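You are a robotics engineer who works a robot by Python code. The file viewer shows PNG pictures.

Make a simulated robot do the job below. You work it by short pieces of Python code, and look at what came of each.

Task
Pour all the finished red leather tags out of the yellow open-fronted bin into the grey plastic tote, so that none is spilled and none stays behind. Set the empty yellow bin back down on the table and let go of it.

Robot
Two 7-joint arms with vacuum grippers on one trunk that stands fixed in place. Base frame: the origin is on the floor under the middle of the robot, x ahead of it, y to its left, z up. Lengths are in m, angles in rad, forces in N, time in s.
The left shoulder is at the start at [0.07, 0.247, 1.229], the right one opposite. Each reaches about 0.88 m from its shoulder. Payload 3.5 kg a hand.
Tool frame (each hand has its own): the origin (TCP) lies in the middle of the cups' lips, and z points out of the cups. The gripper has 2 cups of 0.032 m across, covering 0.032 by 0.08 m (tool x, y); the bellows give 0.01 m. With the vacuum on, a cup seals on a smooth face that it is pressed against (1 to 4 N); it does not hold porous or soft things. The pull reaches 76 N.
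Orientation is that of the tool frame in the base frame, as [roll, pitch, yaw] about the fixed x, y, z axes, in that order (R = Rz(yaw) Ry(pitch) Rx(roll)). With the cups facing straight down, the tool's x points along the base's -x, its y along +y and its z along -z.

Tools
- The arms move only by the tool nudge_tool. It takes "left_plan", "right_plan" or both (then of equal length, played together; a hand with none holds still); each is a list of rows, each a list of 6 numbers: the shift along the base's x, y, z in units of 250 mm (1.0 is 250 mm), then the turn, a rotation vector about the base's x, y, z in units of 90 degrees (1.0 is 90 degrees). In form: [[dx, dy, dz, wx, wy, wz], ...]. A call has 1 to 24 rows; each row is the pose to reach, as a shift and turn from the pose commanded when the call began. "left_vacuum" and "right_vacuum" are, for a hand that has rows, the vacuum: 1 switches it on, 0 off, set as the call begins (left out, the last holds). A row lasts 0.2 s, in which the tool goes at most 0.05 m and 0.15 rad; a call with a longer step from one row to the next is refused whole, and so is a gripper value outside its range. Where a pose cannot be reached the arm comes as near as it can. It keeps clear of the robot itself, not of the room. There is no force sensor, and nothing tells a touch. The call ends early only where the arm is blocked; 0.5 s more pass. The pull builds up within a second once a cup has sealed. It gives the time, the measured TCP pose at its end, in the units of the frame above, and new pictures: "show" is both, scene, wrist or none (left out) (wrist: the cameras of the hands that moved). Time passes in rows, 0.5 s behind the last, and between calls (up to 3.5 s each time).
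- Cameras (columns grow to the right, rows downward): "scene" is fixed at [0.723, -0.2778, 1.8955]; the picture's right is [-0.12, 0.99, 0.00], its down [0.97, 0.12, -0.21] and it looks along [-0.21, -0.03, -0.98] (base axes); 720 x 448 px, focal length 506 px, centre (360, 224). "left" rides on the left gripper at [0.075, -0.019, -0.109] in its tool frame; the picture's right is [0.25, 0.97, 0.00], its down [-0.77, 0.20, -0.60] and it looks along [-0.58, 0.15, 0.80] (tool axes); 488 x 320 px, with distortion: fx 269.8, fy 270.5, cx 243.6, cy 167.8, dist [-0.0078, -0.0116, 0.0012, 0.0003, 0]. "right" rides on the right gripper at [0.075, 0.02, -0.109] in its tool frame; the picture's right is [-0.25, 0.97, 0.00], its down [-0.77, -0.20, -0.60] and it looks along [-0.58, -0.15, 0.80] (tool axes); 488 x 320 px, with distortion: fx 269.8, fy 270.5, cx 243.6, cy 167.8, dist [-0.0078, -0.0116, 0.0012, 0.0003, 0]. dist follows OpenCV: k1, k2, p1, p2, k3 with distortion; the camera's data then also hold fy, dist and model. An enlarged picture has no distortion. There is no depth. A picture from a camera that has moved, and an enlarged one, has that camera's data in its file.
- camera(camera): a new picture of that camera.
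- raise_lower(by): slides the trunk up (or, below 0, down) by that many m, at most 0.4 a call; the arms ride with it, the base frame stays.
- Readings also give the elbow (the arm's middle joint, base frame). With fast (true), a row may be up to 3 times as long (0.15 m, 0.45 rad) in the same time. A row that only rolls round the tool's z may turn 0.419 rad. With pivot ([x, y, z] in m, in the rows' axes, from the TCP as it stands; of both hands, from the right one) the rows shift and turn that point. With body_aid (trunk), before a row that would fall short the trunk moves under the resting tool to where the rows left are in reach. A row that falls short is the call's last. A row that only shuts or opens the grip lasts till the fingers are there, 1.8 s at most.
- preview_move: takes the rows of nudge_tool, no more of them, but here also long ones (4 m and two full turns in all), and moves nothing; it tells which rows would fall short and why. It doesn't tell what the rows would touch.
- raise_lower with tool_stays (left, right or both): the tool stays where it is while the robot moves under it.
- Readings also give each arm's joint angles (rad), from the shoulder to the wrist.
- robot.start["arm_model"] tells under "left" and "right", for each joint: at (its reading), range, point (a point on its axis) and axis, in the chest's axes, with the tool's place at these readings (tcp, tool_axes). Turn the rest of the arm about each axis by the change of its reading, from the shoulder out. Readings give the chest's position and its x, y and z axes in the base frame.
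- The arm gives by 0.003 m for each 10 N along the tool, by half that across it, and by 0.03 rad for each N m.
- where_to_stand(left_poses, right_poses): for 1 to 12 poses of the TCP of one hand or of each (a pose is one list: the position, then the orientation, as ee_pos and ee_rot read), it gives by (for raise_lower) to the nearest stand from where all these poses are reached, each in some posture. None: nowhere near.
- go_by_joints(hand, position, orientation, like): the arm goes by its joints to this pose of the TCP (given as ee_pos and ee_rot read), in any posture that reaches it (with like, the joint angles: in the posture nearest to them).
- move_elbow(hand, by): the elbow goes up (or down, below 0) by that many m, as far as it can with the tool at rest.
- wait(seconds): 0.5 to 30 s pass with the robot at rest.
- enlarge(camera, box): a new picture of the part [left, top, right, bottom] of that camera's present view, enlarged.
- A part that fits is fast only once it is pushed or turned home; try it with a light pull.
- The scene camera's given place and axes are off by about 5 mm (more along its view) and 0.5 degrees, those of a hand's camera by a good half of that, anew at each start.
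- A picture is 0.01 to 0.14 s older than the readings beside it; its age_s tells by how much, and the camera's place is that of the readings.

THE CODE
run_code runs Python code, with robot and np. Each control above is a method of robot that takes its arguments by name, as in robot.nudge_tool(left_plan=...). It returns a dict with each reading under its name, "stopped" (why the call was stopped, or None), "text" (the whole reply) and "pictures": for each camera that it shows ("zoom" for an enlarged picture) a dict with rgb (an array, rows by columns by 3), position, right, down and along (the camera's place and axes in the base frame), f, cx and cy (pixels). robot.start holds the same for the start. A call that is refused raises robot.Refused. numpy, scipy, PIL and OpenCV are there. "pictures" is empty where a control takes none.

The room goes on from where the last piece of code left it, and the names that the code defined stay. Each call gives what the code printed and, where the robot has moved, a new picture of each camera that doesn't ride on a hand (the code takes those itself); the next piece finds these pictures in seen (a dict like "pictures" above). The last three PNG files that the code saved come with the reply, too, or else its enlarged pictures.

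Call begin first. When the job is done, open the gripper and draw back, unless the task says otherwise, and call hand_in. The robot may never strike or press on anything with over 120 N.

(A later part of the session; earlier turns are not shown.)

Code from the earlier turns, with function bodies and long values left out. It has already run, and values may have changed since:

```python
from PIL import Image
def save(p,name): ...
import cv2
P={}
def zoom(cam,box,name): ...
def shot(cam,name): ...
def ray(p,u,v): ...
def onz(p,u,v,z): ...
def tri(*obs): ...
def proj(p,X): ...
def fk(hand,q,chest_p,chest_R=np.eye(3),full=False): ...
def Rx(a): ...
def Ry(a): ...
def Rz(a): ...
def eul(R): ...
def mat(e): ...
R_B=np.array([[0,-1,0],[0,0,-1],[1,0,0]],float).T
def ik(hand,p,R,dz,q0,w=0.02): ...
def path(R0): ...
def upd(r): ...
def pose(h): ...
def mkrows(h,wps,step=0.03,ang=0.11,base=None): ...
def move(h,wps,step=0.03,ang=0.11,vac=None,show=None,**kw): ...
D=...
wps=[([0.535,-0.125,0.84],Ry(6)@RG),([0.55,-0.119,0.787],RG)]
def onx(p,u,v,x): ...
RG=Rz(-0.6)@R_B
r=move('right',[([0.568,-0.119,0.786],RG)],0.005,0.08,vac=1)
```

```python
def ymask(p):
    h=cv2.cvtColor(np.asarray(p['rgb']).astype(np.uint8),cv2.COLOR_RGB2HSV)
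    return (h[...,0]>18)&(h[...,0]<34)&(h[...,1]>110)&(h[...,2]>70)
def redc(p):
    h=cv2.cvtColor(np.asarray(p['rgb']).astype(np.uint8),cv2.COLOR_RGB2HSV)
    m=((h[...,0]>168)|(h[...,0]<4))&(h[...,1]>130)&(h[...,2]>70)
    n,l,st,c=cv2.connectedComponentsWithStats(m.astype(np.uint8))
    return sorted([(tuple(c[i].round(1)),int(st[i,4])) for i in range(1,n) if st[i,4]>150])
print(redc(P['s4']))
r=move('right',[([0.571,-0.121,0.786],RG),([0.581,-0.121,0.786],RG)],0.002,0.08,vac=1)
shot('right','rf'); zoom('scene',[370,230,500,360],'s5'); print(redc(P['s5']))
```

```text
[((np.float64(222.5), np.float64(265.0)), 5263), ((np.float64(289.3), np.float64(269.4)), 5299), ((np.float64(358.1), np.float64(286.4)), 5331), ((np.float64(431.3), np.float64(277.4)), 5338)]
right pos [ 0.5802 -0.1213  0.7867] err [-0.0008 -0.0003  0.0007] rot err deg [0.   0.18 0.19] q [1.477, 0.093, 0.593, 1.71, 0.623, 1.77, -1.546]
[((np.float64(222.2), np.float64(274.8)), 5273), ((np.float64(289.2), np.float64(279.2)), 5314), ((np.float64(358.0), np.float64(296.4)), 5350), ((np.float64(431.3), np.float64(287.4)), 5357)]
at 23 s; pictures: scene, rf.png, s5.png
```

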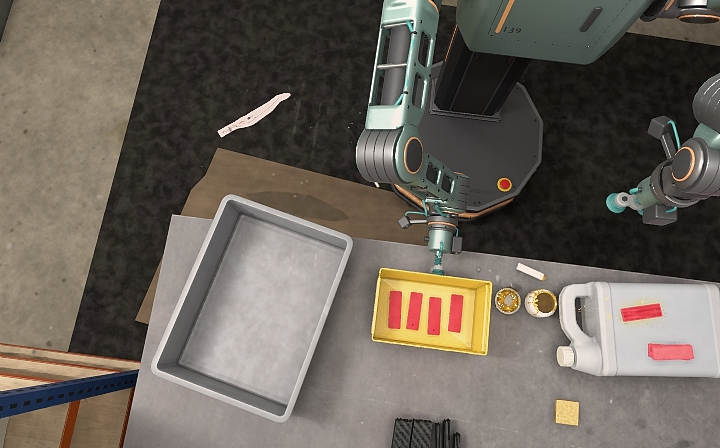

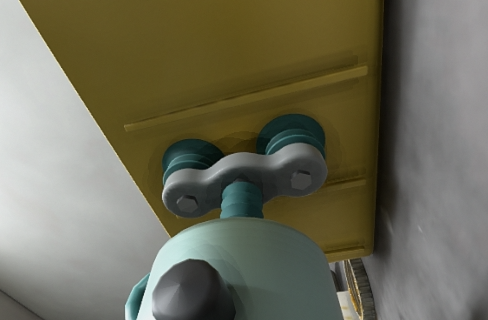

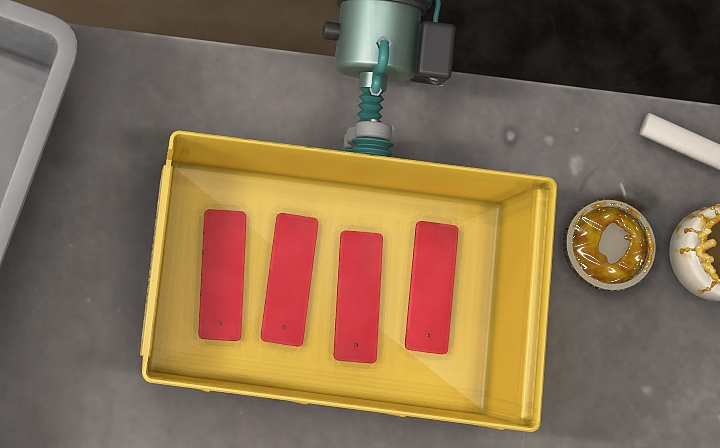

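```python
upd(robot.wait(seconds=1.0))
zoom('scene',[370,230,500,360],'s5b'); print(redc(P['s5b']))
r=move('right',[([0.574,-0.121,0.786],RG)],0.002,0.08,vac=1)
shot('right','rg'); zoom('scene',[370,230,500,360],'s6'); print(redc(P['s6']))
```

```text
[((np.float64(221.3), np.float64(273.5)), 5276), ((np.float64(288.2), np.float64(278.2)), 5311), ((np.float64(357.0), np.float64(295.5)), 5346), ((np.float64(430.4), np.float64(286.8)), 5357)]
right pos [ 0.5736 -0.122   0.7867] err [-0.0004 -0.001   0.0007] rot err deg [0.29 0.07 0.02] q [1.471, 0.103, 0.604, 1.728, 0.62, 1.791, -1.555]
[((np.float64(222.2), np.float64(263.7)), 5266), ((np.float64(289.1), np.float64(268.2)), 5304), ((np.float64(358.0), np.float64(285.4)), 5342), ((np.float64(431.4), np.float64(276.6)), 5354)]
at 25 s; pictures: scene, s5b.png, rg.png, s6.png
```

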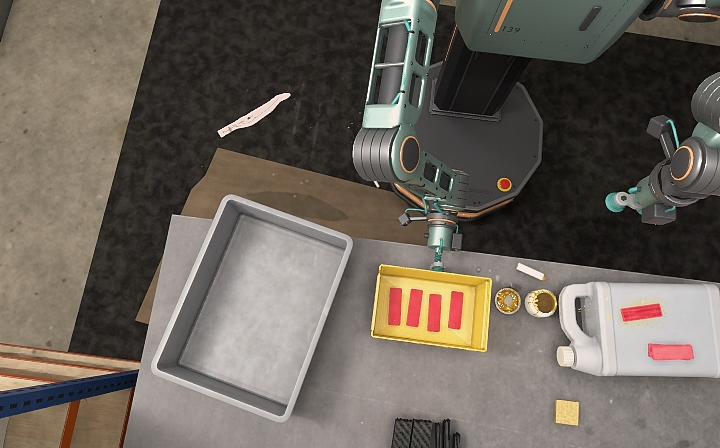

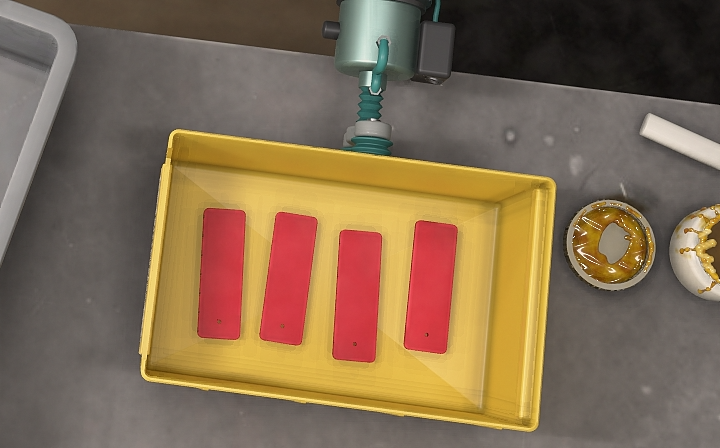

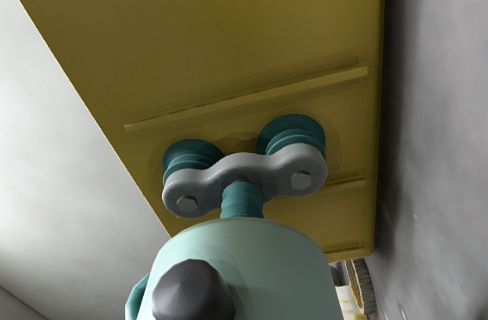

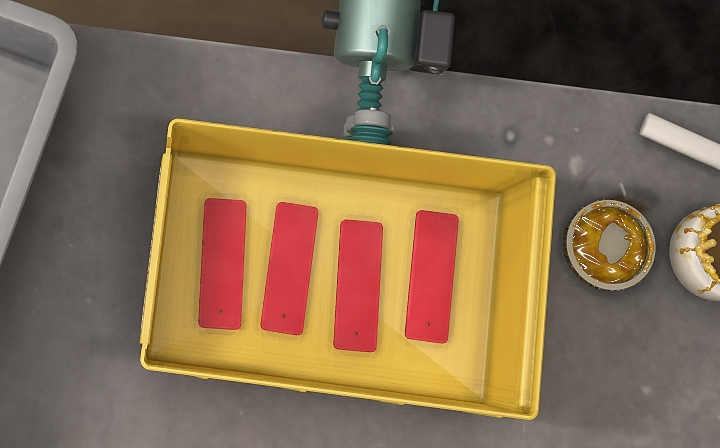

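```python
GRIP=pose('right'); print(GRIP)
zoom('right',[130,70,380,235],'zc0')
r=move('right',[([0.574,-0.121,0.807],RG)],0.004,0.08,vac=1)
zoom('right',[130,70,380,235],'zc1')
shot('right','rh')
```

```text
(array([ 0.5736, -0.122 ,  0.7867]), array([[-0.01020337, -0.00115259,  0.99994728],
       [-0.99993544,  0.005012  , -0.01019747],
       [-0.00499998, -0.99998678, -0.00120366]]))
right pos [ 0.5743 -0.1188  0.8079] err [0.0003 0.0022 0.0009] rot err deg [ 0.22 -0.39 -0.04] q [1.503, 0.133, 0.642, 1.778, 0.628, 1.803, -1.588]
at 27 s; pictures: scene, zc0.png, zc1.png, rh.png
```

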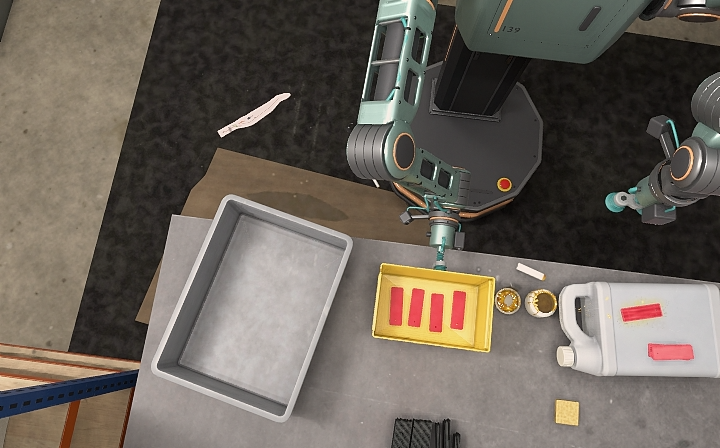

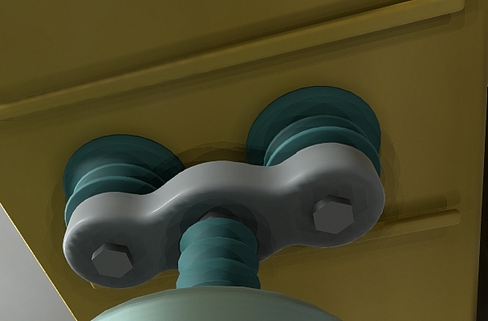

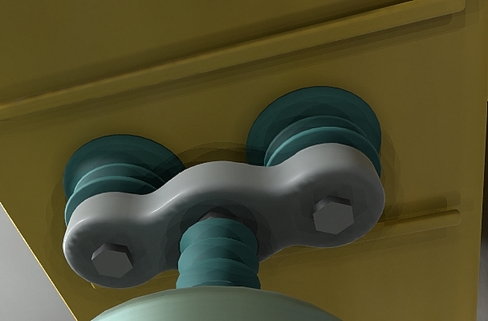

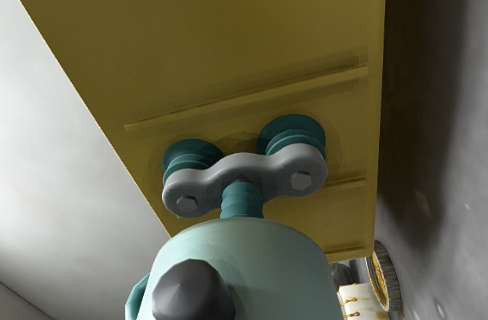

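```python
def pourpose(th,z=0.97,ylip=-0.47,x=0.63):
    t=np.radians(th); return ([x,ylip+0.125*np.cos(t),z],Rx(th)@R_B)
wps=[([0.59,-0.125,0.88],RG),([0.61,-0.15,0.96],RG),pourpose(0)]+[pourpose(t) for t in (30,60,90,120,150,165)]
print(robot.preview_move(right_plan=mkrows('right',wps,0.1,0.3))['text'])
r=move('right',wps[:3],0.015,0.05,vac=1); print(r['text'])
shot('right','ri')
```

```text
every row is in reach
right pos [ 0.6305 -0.3461  0.9686] err [ 0.0005 -0.0011 -0.0014] rot err deg [-0.11  0.01 -0.24] q [1.991, -0.176, -0.312, 1.991, 0.616, 1.524, -0.604]
clock: 32.9
left_ee_pos: [0.4619, 0.1382, 1.0986]
left_ee_rot: [-3.14, -0.001, 3.14]
left_joint angles: [2.676, 0.241, 0.723, 1.913, 0.764, -0.857, -0.014]
left_elbow: [0.2511, 0.3093, 1.429]
right_ee_pos: [0.6305, -0.3461, 0.9686]
right_ee_rot: [-1.571, -0.002, -1.575]
right_joint angles: [1.991, -0.176, -0.312, 1.991, 0.616, 1.524, -0.604]
right_elbow: [0.4038, -0.194, 1.2441]
right joints allow a turn about the tool's z of: [4.887, -2.967]
trunk travel left (down, up): [-0.625, 0.215]
chest position: [-0.0077, -0.0009, 1.1314]
chest axes: [[1.0, 0.0, 0.0066], [0.0, 1.0, 0.0], [-0.0066, 0.0, 1.0]]
at 33 s; pictures: scene, ri.png
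```

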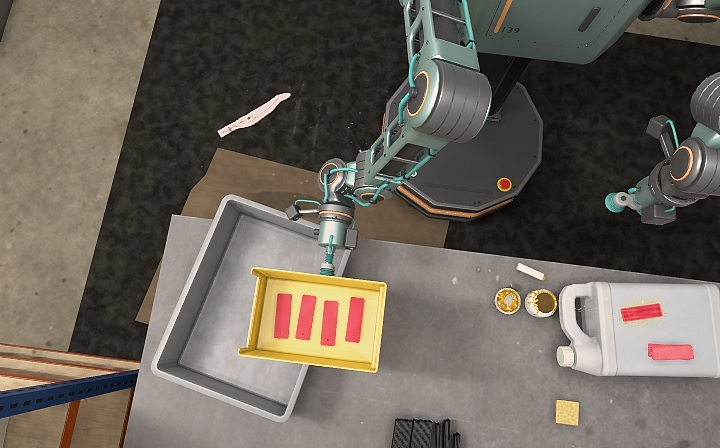

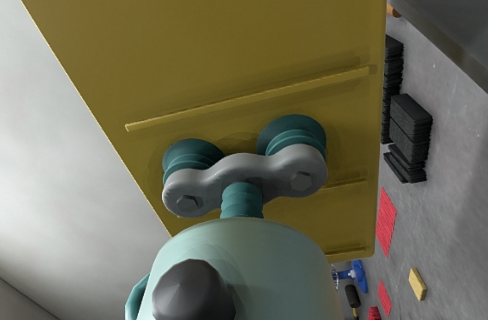

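```python
YL=-0.485
r=move('right',[pourpose(0,ylip=YL)]+[pourpose(t,z=0.975,ylip=YL) for t in (15,30,45,60)],0.012,0.06,vac=1); print(r['text'])
shot('right','rj'); zoom('scene',[130,180,400,440],'s7')
```

```text
right pos [ 0.6301 -0.4232  0.9759] err [ 0.0001 -0.0007  0.0009] rot err deg [-0.3  -0.31  0.14] q [1.819, -0.255, -0.77, 1.925, 0.133, 1.573, 0.405]
clock: 37.8
left_ee_pos: [0.4616, 0.1379, 1.0988]
left_ee_rot: [3.141, -0.001, 3.14]
left_joint angles: [2.676, 0.241, 0.723, 1.913, 0.764, -0.857, -0.014]
left_elbow: [0.2511, 0.3093, 1.429]
right_ee_pos: [0.6301, -0.4232, 0.9759]
right_ee_rot: [-1.56, 1.042, -1.559]
right_joint angles: [1.819, -0.255, -0.77, 1.925, 0.133, 1.573, 0.405]
right_elbow: [0.4167, -0.1762, 1.1914]
right joints allow a turn about the tool's z of: [3.491, -4.189]
trunk travel left (down, up): [-0.625, 0.215]
chest position: [-0.008, -0.0012, 1.1314]
chest axes: [[1.0, 0.0, 0.0068], [0.0, 1.0, 0.0003], [-0.0068, -0.0003, 1.0]]
at 38 s; pictures: scene, rj.png, s7.png
```

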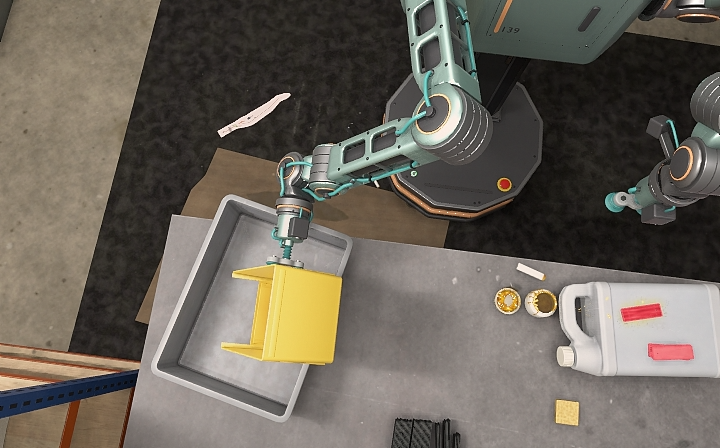

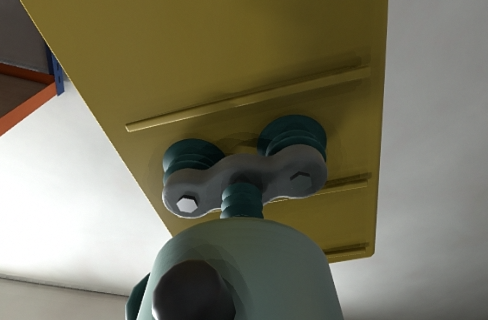

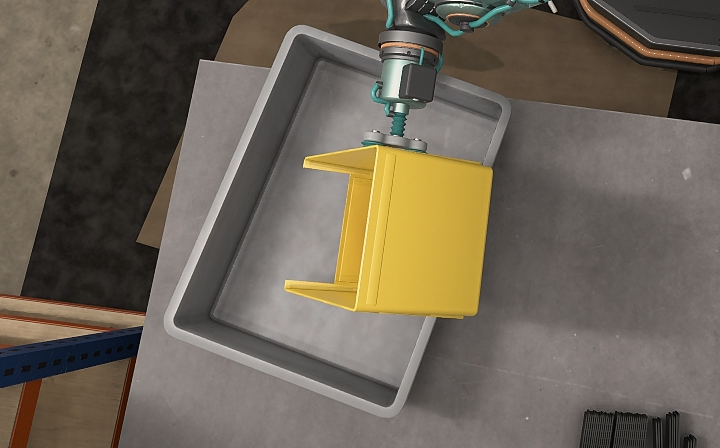

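```python
r=move('right',[pourpose(75,z=0.975,ylip=YL),pourpose(90,z=0.97,ylip=YL),pourpose(105,z=0.965,ylip=YL+0.005),pourpose(120,z=0.955,ylip=YL+0.01),pourpose(140,z=0.945,ylip=YL+0.015)],0.01,0.045,vac=1); print(r['text'])
upd(robot.wait(seconds=1.0))
shot('right','rk'); zoom('scene',[130,180,400,440],'s8'); shot('left','lk')
```

```text
right pos [ 0.629  -0.566   0.9448] err [-0.001  -0.0002 -0.0002] rot err deg [-0.11  0.01  0.12] q [1.534, 0.024, -1.154, 1.566, -0.482, 1.607, 1.545]
clock: 45.2
left_ee_pos: [0.4616, 0.1381, 1.0988]
left_ee_rot: [-3.14, -0.001, 3.14]
left_joint angles: [2.676, 0.241, 0.723, 1.913, 0.764, -0.857, -0.014]
left_elbow: [0.2511, 0.3093, 1.429]
right_ee_pos: [0.629, -0.566, 0.9448]
right_ee_rot: [1.571, 0.7, 1.573]
right_joint angles: [1.534, 0.024, -1.154, 1.566, -0.482, 1.607, 1.545]
right_elbow: [0.4251, -0.2852, 1.0989]
right joints allow a turn about the tool's z of: [2.269, -6.109]
trunk travel left (down, up): [-0.625, 0.215]
chest position: [-0.008, -0.001, 1.1314]
chest axes: [[1.0, 0.0, 0.0069], [0.0, 1.0, 0.0001], [-0.0069, -0.0001, 1.0]]
at 46 s; pictures: scene, rk.png, s8.png, lk.png
```

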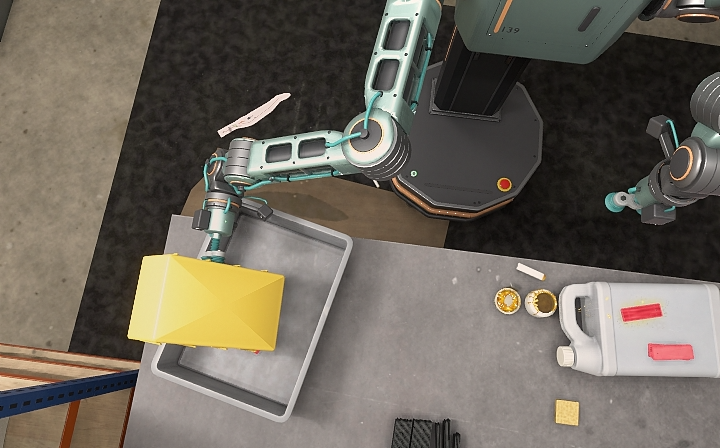

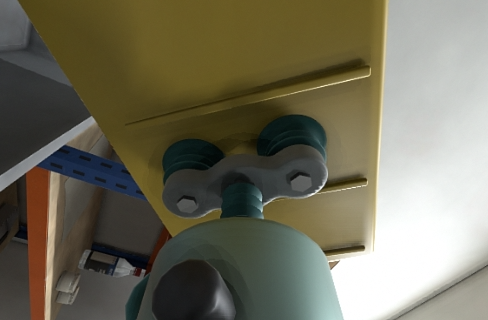

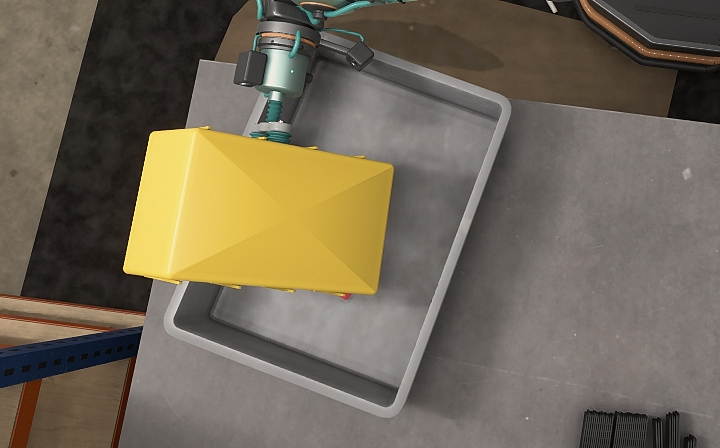

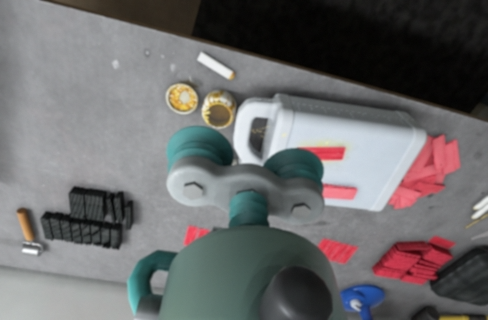

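```python
r=move('right',[pourpose(152,z=0.95,ylip=YL+0.025),pourpose(165,z=0.95,ylip=YL+0.035)],0.01,0.045,vac=1)
upd(robot.wait(seconds=1.0))
zoom('scene',[130,180,400,440],'s9')
r=move('right',[pourpose(140,z=0.96,ylip=YL+0.015),pourpose(120,z=0.97,ylip=YL+0.01),pourpose(90,z=0.98,ylip=YL),pourpose(60,z=0.98,ylip=YL),pourpose(30,z=0.98,ylip=YL),pourpose(0,z=0.98,ylip=YL)],0.015,0.08,vac=1)
zoom('scene',[130,180,400,440],'s10')
```

```text
right pos [ 0.6308 -0.5714  0.9499] err [ 0.0008 -0.0007 -0.0001] rot err deg [0.22 0.18 0.02] q [1.525, 0.044, -1.218, 1.538, -0.693, 1.597, 1.838]
right pos [ 0.6296 -0.3589  0.9799] err [-0.0004  0.0011 -0.0001] rot err deg [ 0.34 -0.04  0.27] q [1.974, -0.23, -0.426, 2.0, 0.552, 1.529, -0.534]
at 59 s; pictures: scene, s9.png, s10.png
```

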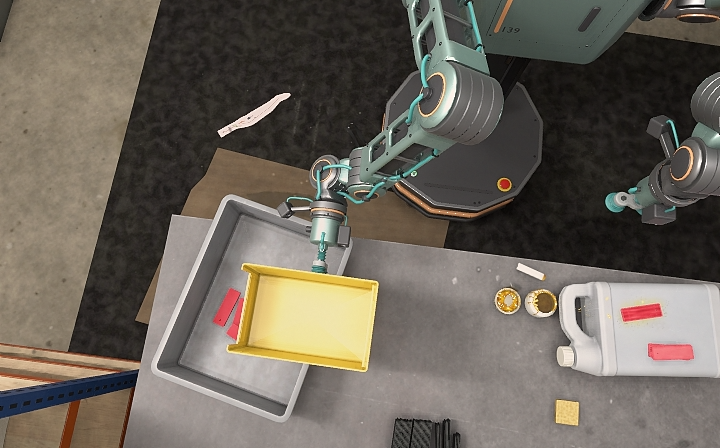

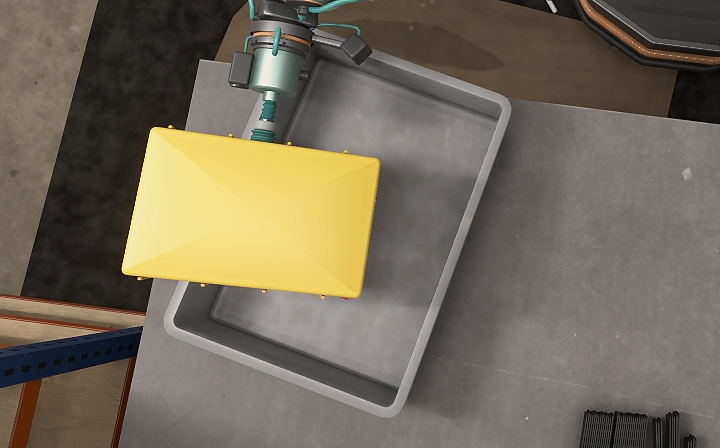

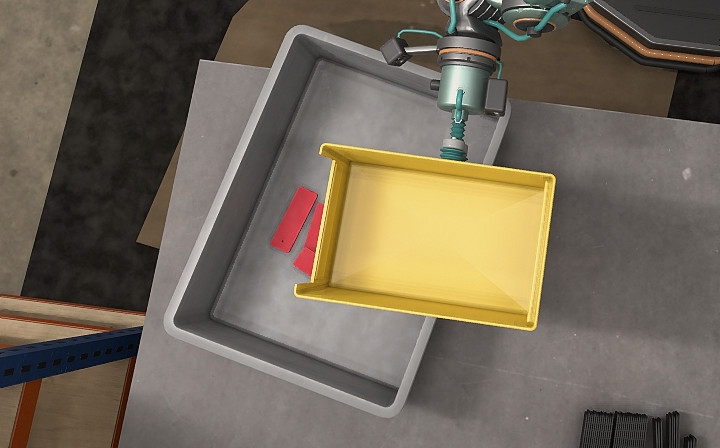

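```python
r=move('right',[([0.61,-0.15,0.96],RG),([0.585,-0.125,0.88],RG),([0.576,-0.124,0.815],RG)],0.015,0.05,vac=1); print(r['text'])
zoom('scene',[200,270,300,370],'s11'); zoom('scene',[370,230,500,360],'s12'); shot('right','rl')
```

```text
right pos [ 0.5751 -0.124   0.8151] err [-0.0009  0.      0.0001] rot err deg [-0.06  0.01 -0.04] q [1.534, 0.148, 0.639, 1.815, 0.604, 1.794, -1.618]
clock: 64.5
left_ee_pos: [0.4617, 0.1387, 1.0987]
left_ee_rot: [-3.14, -0.001, 3.14]
left_joint angles: [2.676, 0.241, 0.723, 1.913, 0.764, -0.857, -0.014]
left_elbow: [0.2511, 0.3093, 1.429]
right_ee_pos: [0.5751, -0.124, 0.8151]
right_ee_rot: [-1.571, -0.001, -1.582]
right_joint angles: [1.534, 0.148, 0.639, 1.815, 0.604, 1.794, -1.618]
right_elbow: [0.4256, -0.2811, 1.0882]
right joints allow a turn about the tool's z of: [4.538, -1.047]
trunk travel left (down, up): [-0.625, 0.215]
chest position: [-0.0078, -0.0004, 1.1314]
chest axes: [[1.0, 0.0, 0.0067], [0.0, 1.0, -0.0005], [-0.0067, 0.0005, 1.0]]
at 65 s; pictures: scene, s11.png, s12.png, rl.png
```

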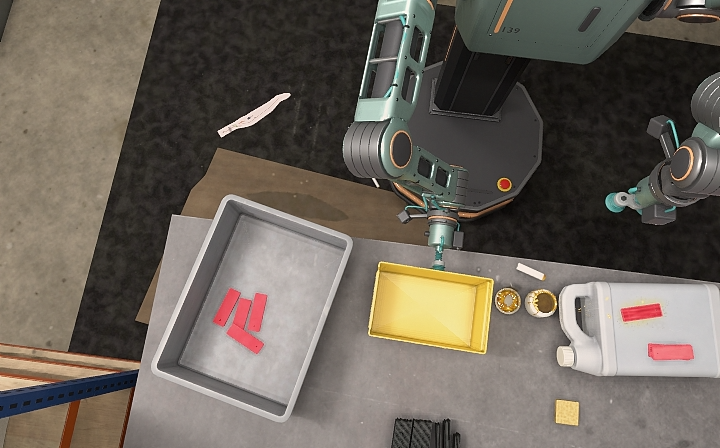

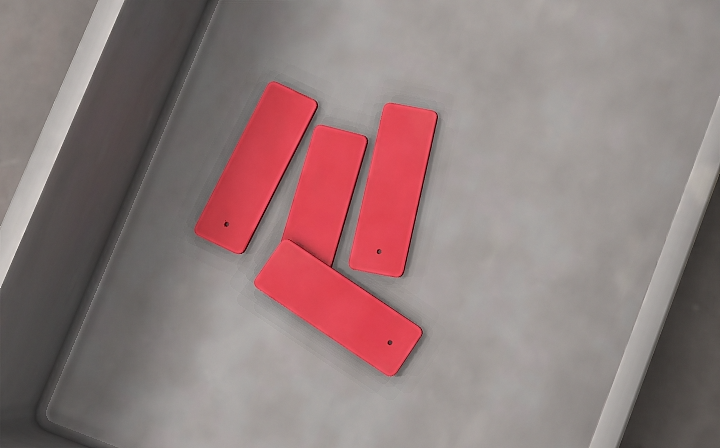

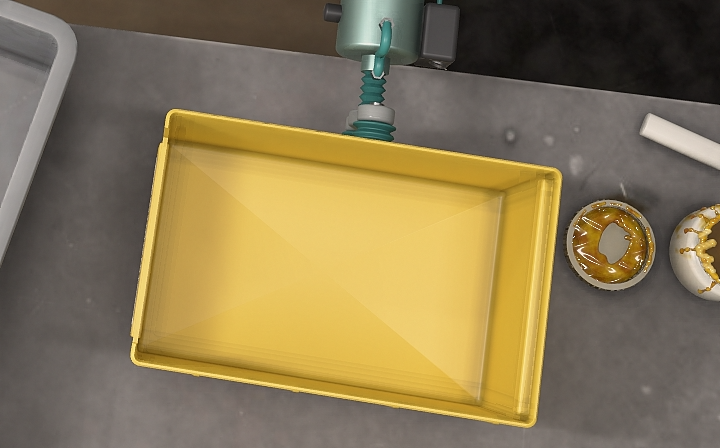

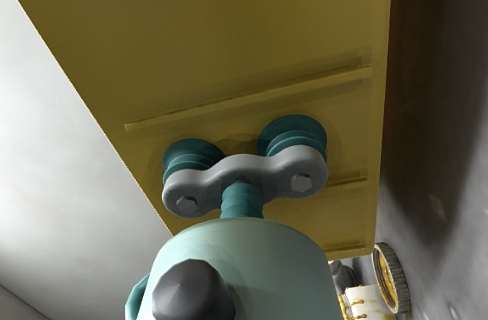

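```python
RP=Rz(0.2)@R_B
r=move('right',[([0.574,-0.123,0.795],RP)],0.005,0.05,vac=1)
zoom('right',[130,0,450,300],'zd0')
r=move('right',[([0.574,-0.123,0.7862],RP)],0.002,0.05,vac=1)
zoom('right',[130,0,450,300],'zd1'); shot('right','rm')
```

```text
right pos [ 0.5756 -0.1233  0.7957] err [ 0.0016 -0.0003  0.0007] rot err deg [-0.17  0.36 -0.5 ] q [1.504, 0.112, 0.597, 1.763, 0.597, 1.782, -1.58]
right pos [ 0.5742 -0.123   0.7874] err [0.0002 0.     0.0012] rot err deg [-0.22 -1.08  0.19] q [1.484, 0.084, 0.562, 1.73, 0.592, 1.806, -1.552]
at 67 s; pictures: scene, zd0.png, zd1.png, rm.png
```

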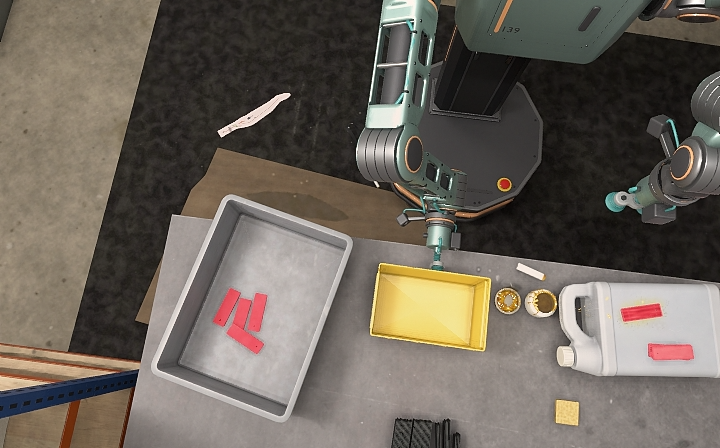

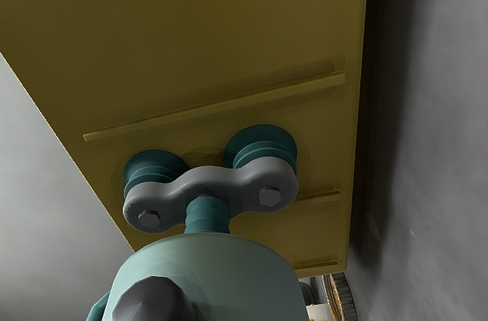

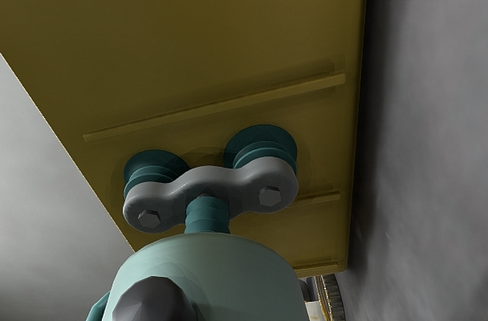

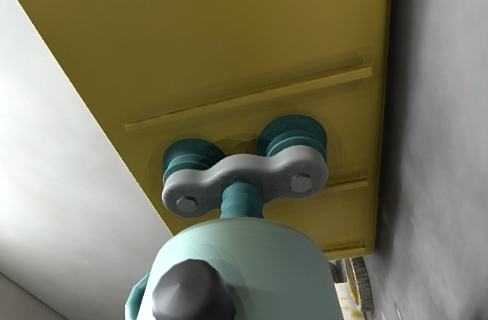

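```python
r=upd(robot.nudge_tool(right_plan=[[0,0,0,0,0,0]]*4,right_vacuum=0))
upd(robot.wait(seconds=1.0))
p,R=pose('right')
r=move('right',[(p+[-0.012,0,0],R)],0.003,0.05,vac=0)
zoom('scene',[370,230,500,360],'s13'); shot('right','rn')
```

```text
right pos [ 0.5618 -0.1217  0.7847] err [-0.001  -0.0001 -0.0008] rot err deg [0. 0. 0.] q [1.478, 0.115, 0.567, 1.792, 0.585, 1.85, -1.55]
at 72 s; pictures: scene, s13.png, rn.png
```

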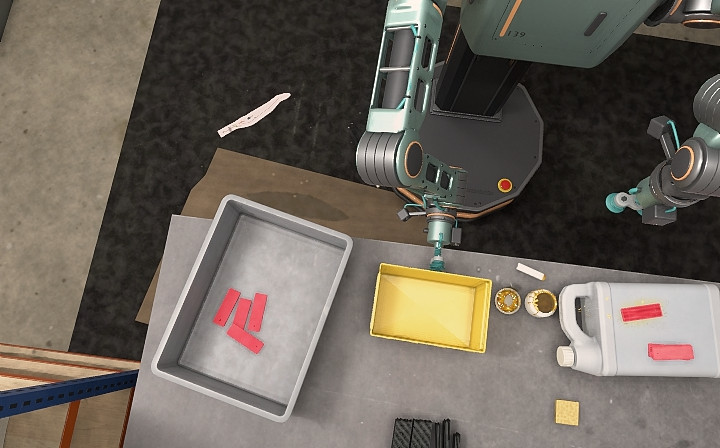

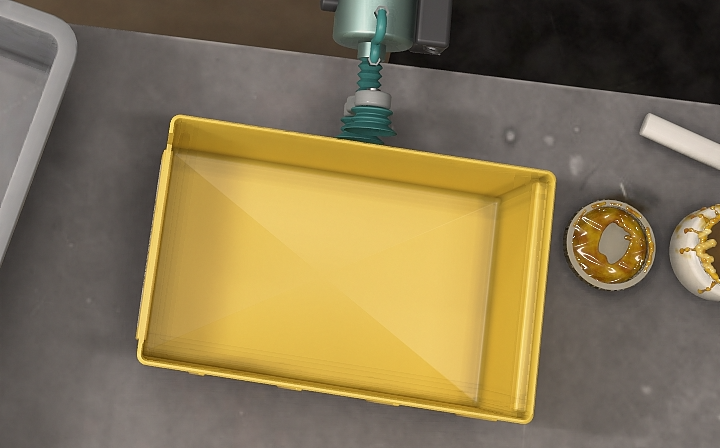

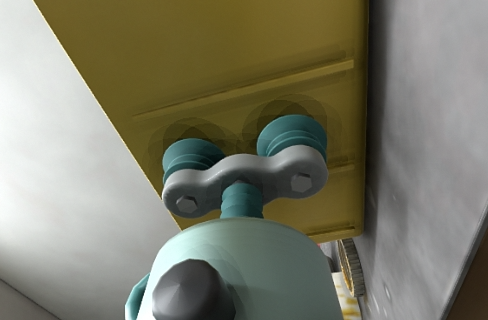

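```python
wps=[([0.535,-0.125,0.82],Ry(6)@R_B),([0.51,-0.16,0.90],Ry(18)@R_B),([0.50,-0.22,1.0],Ry(45)@R_B)]
print(robot.preview_move(right_plan=mkrows('right',wps,0.03,0.1))['text'])
r=move('right',wps,0.02,0.07,vac=0); print(r['text'])
upd(robot.wait(seconds=1.0))
zoom('scene',[140,180,580,440],'s14'); shot('right','ro')
```

```text
right hand would fall short: row 8, 9, 10, 11 (row 8: joint 7 at its end (1 is at the shoulder); short by 0.02 m and 0.07 rad; another posture of the arm reaches the last pose; with body_aid the robot looks for a place from which the rows are in reach)
right pos [ 0.507  -0.1751  0.9254] err [ 0.007   0.0449 -0.0746] rot err deg [ -0.19 -20.52   0.26] q [1.283, 0.925, 1.407, 2.421, 0.098, 1.485, -2.941]
clock: 74.2
left_ee_pos: [0.4617, 0.1388, 1.098]
left_ee_rot: [-3.14, -0.001, 3.139]
left_joint angles: [2.681, 0.227, 0.75, 1.927, 0.766, -0.853, 0.021]
left_elbow: [0.2498, 0.3044, 1.4359]
right_ee_pos: [0.507, -0.1751, 0.9254]
right_ee_rot: [-1.998, -0.004, -1.567]
right_joint angles: [1.283, 0.925, 1.407, 2.421, 0.098, 1.485, -2.941]
right_elbow: [0.3, -0.5113, 1.0554]
right hand out of reach, approached as far as the arm can: row 10 (row 10: joint 7 at its end (1 is at the shoulder); short by 0.006 m and 0.017 rad)
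right joints allow a turn about the tool's z of: [5.934, 0.0]
trunk travel left (down, up): [-0.625, 0.215]
chest position: [-0.0007, 0.0121, 1.133]
chest axes: [[1.0, 0.0, 0.0005], [0.0, 0.9999, -0.0104], [-0.0005, 0.0104, 0.9999]]
at 75 s; pictures: scene, s14.png, ro.png
```

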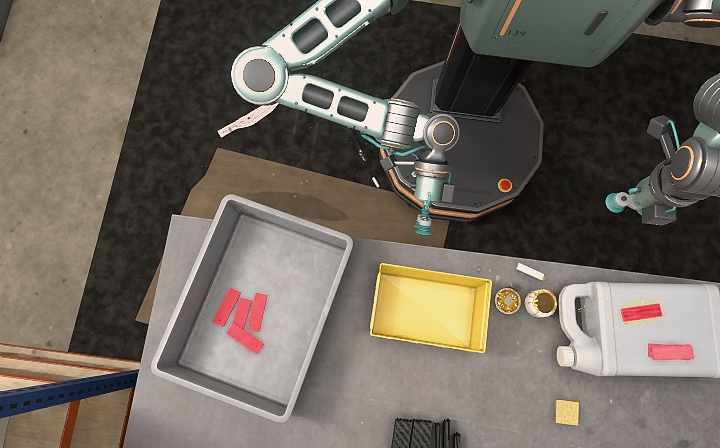

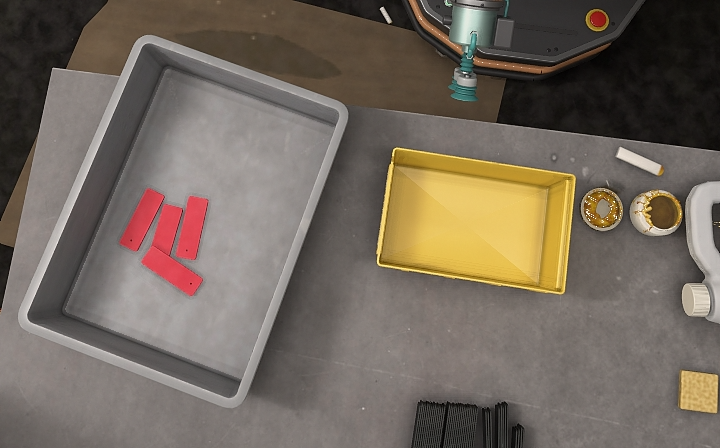

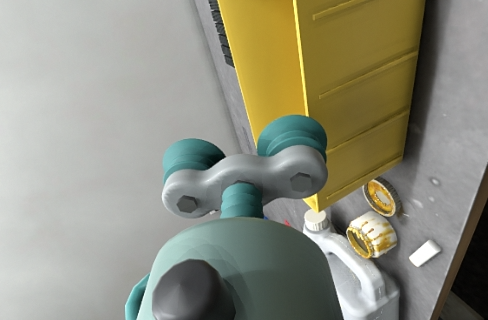

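```python
r=upd(robot.raise_lower(by=0.1)); print(r['text'])
shot('scene','sc1')
a=np.asarray(P['sc0']['rgb']).astype(float); b=np.asarray(P['sc1']['rgb']).astype(float)
Image.fromarray(np.clip(np.abs(a-b)*3,0,255).astype(np.uint8)).save('diff.png')
```

```text
clock: 76.9
left_ee_pos: [0.4616, 0.1391, 1.1981]
left_ee_rot: [-3.139, -0.001, 3.14]
left_joint angles: [2.677, 0.23, 0.761, 1.923, 0.78, -0.855, 0.017]
left_elbow: [0.2482, 0.3055, 1.5355]
right_ee_pos: [0.508, -0.1747, 1.024]
right_ee_rot: [-1.999, -0.005, -1.566]
right_joint angles: [1.269, 0.932, 1.426, 2.423, 0.094, 1.478, -2.957]
right_elbow: [0.2949, -0.5161, 1.1526]
trunk travel left (down, up): [-0.725, 0.115]
chest position: [0.0005, 0.0133, 1.2312]
chest axes: [[1.0, 0.0, -0.0002], [0.0, 0.9999, -0.0109], [0.0002, 0.0109, 0.9999]]
at 77 s; pictures: scene, sc1.png, diff.png
```

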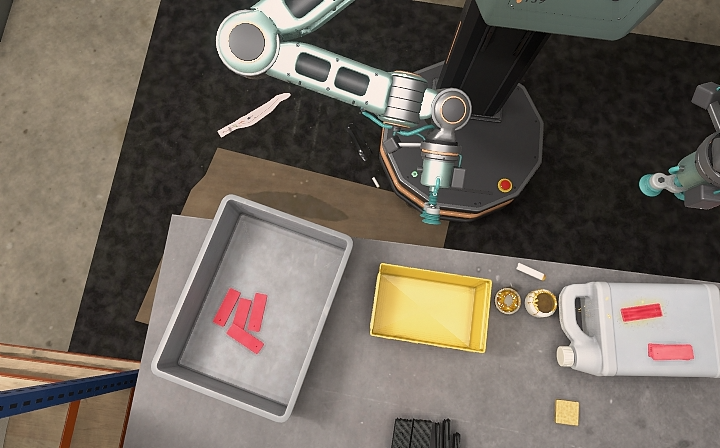

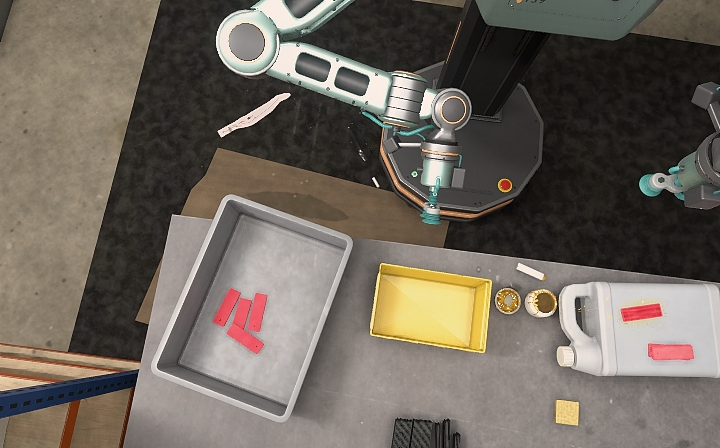

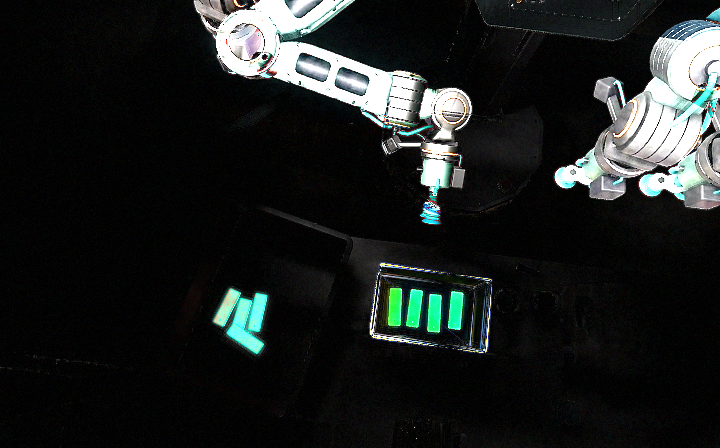

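Request:
hand_in()

```text
Handed in.
```

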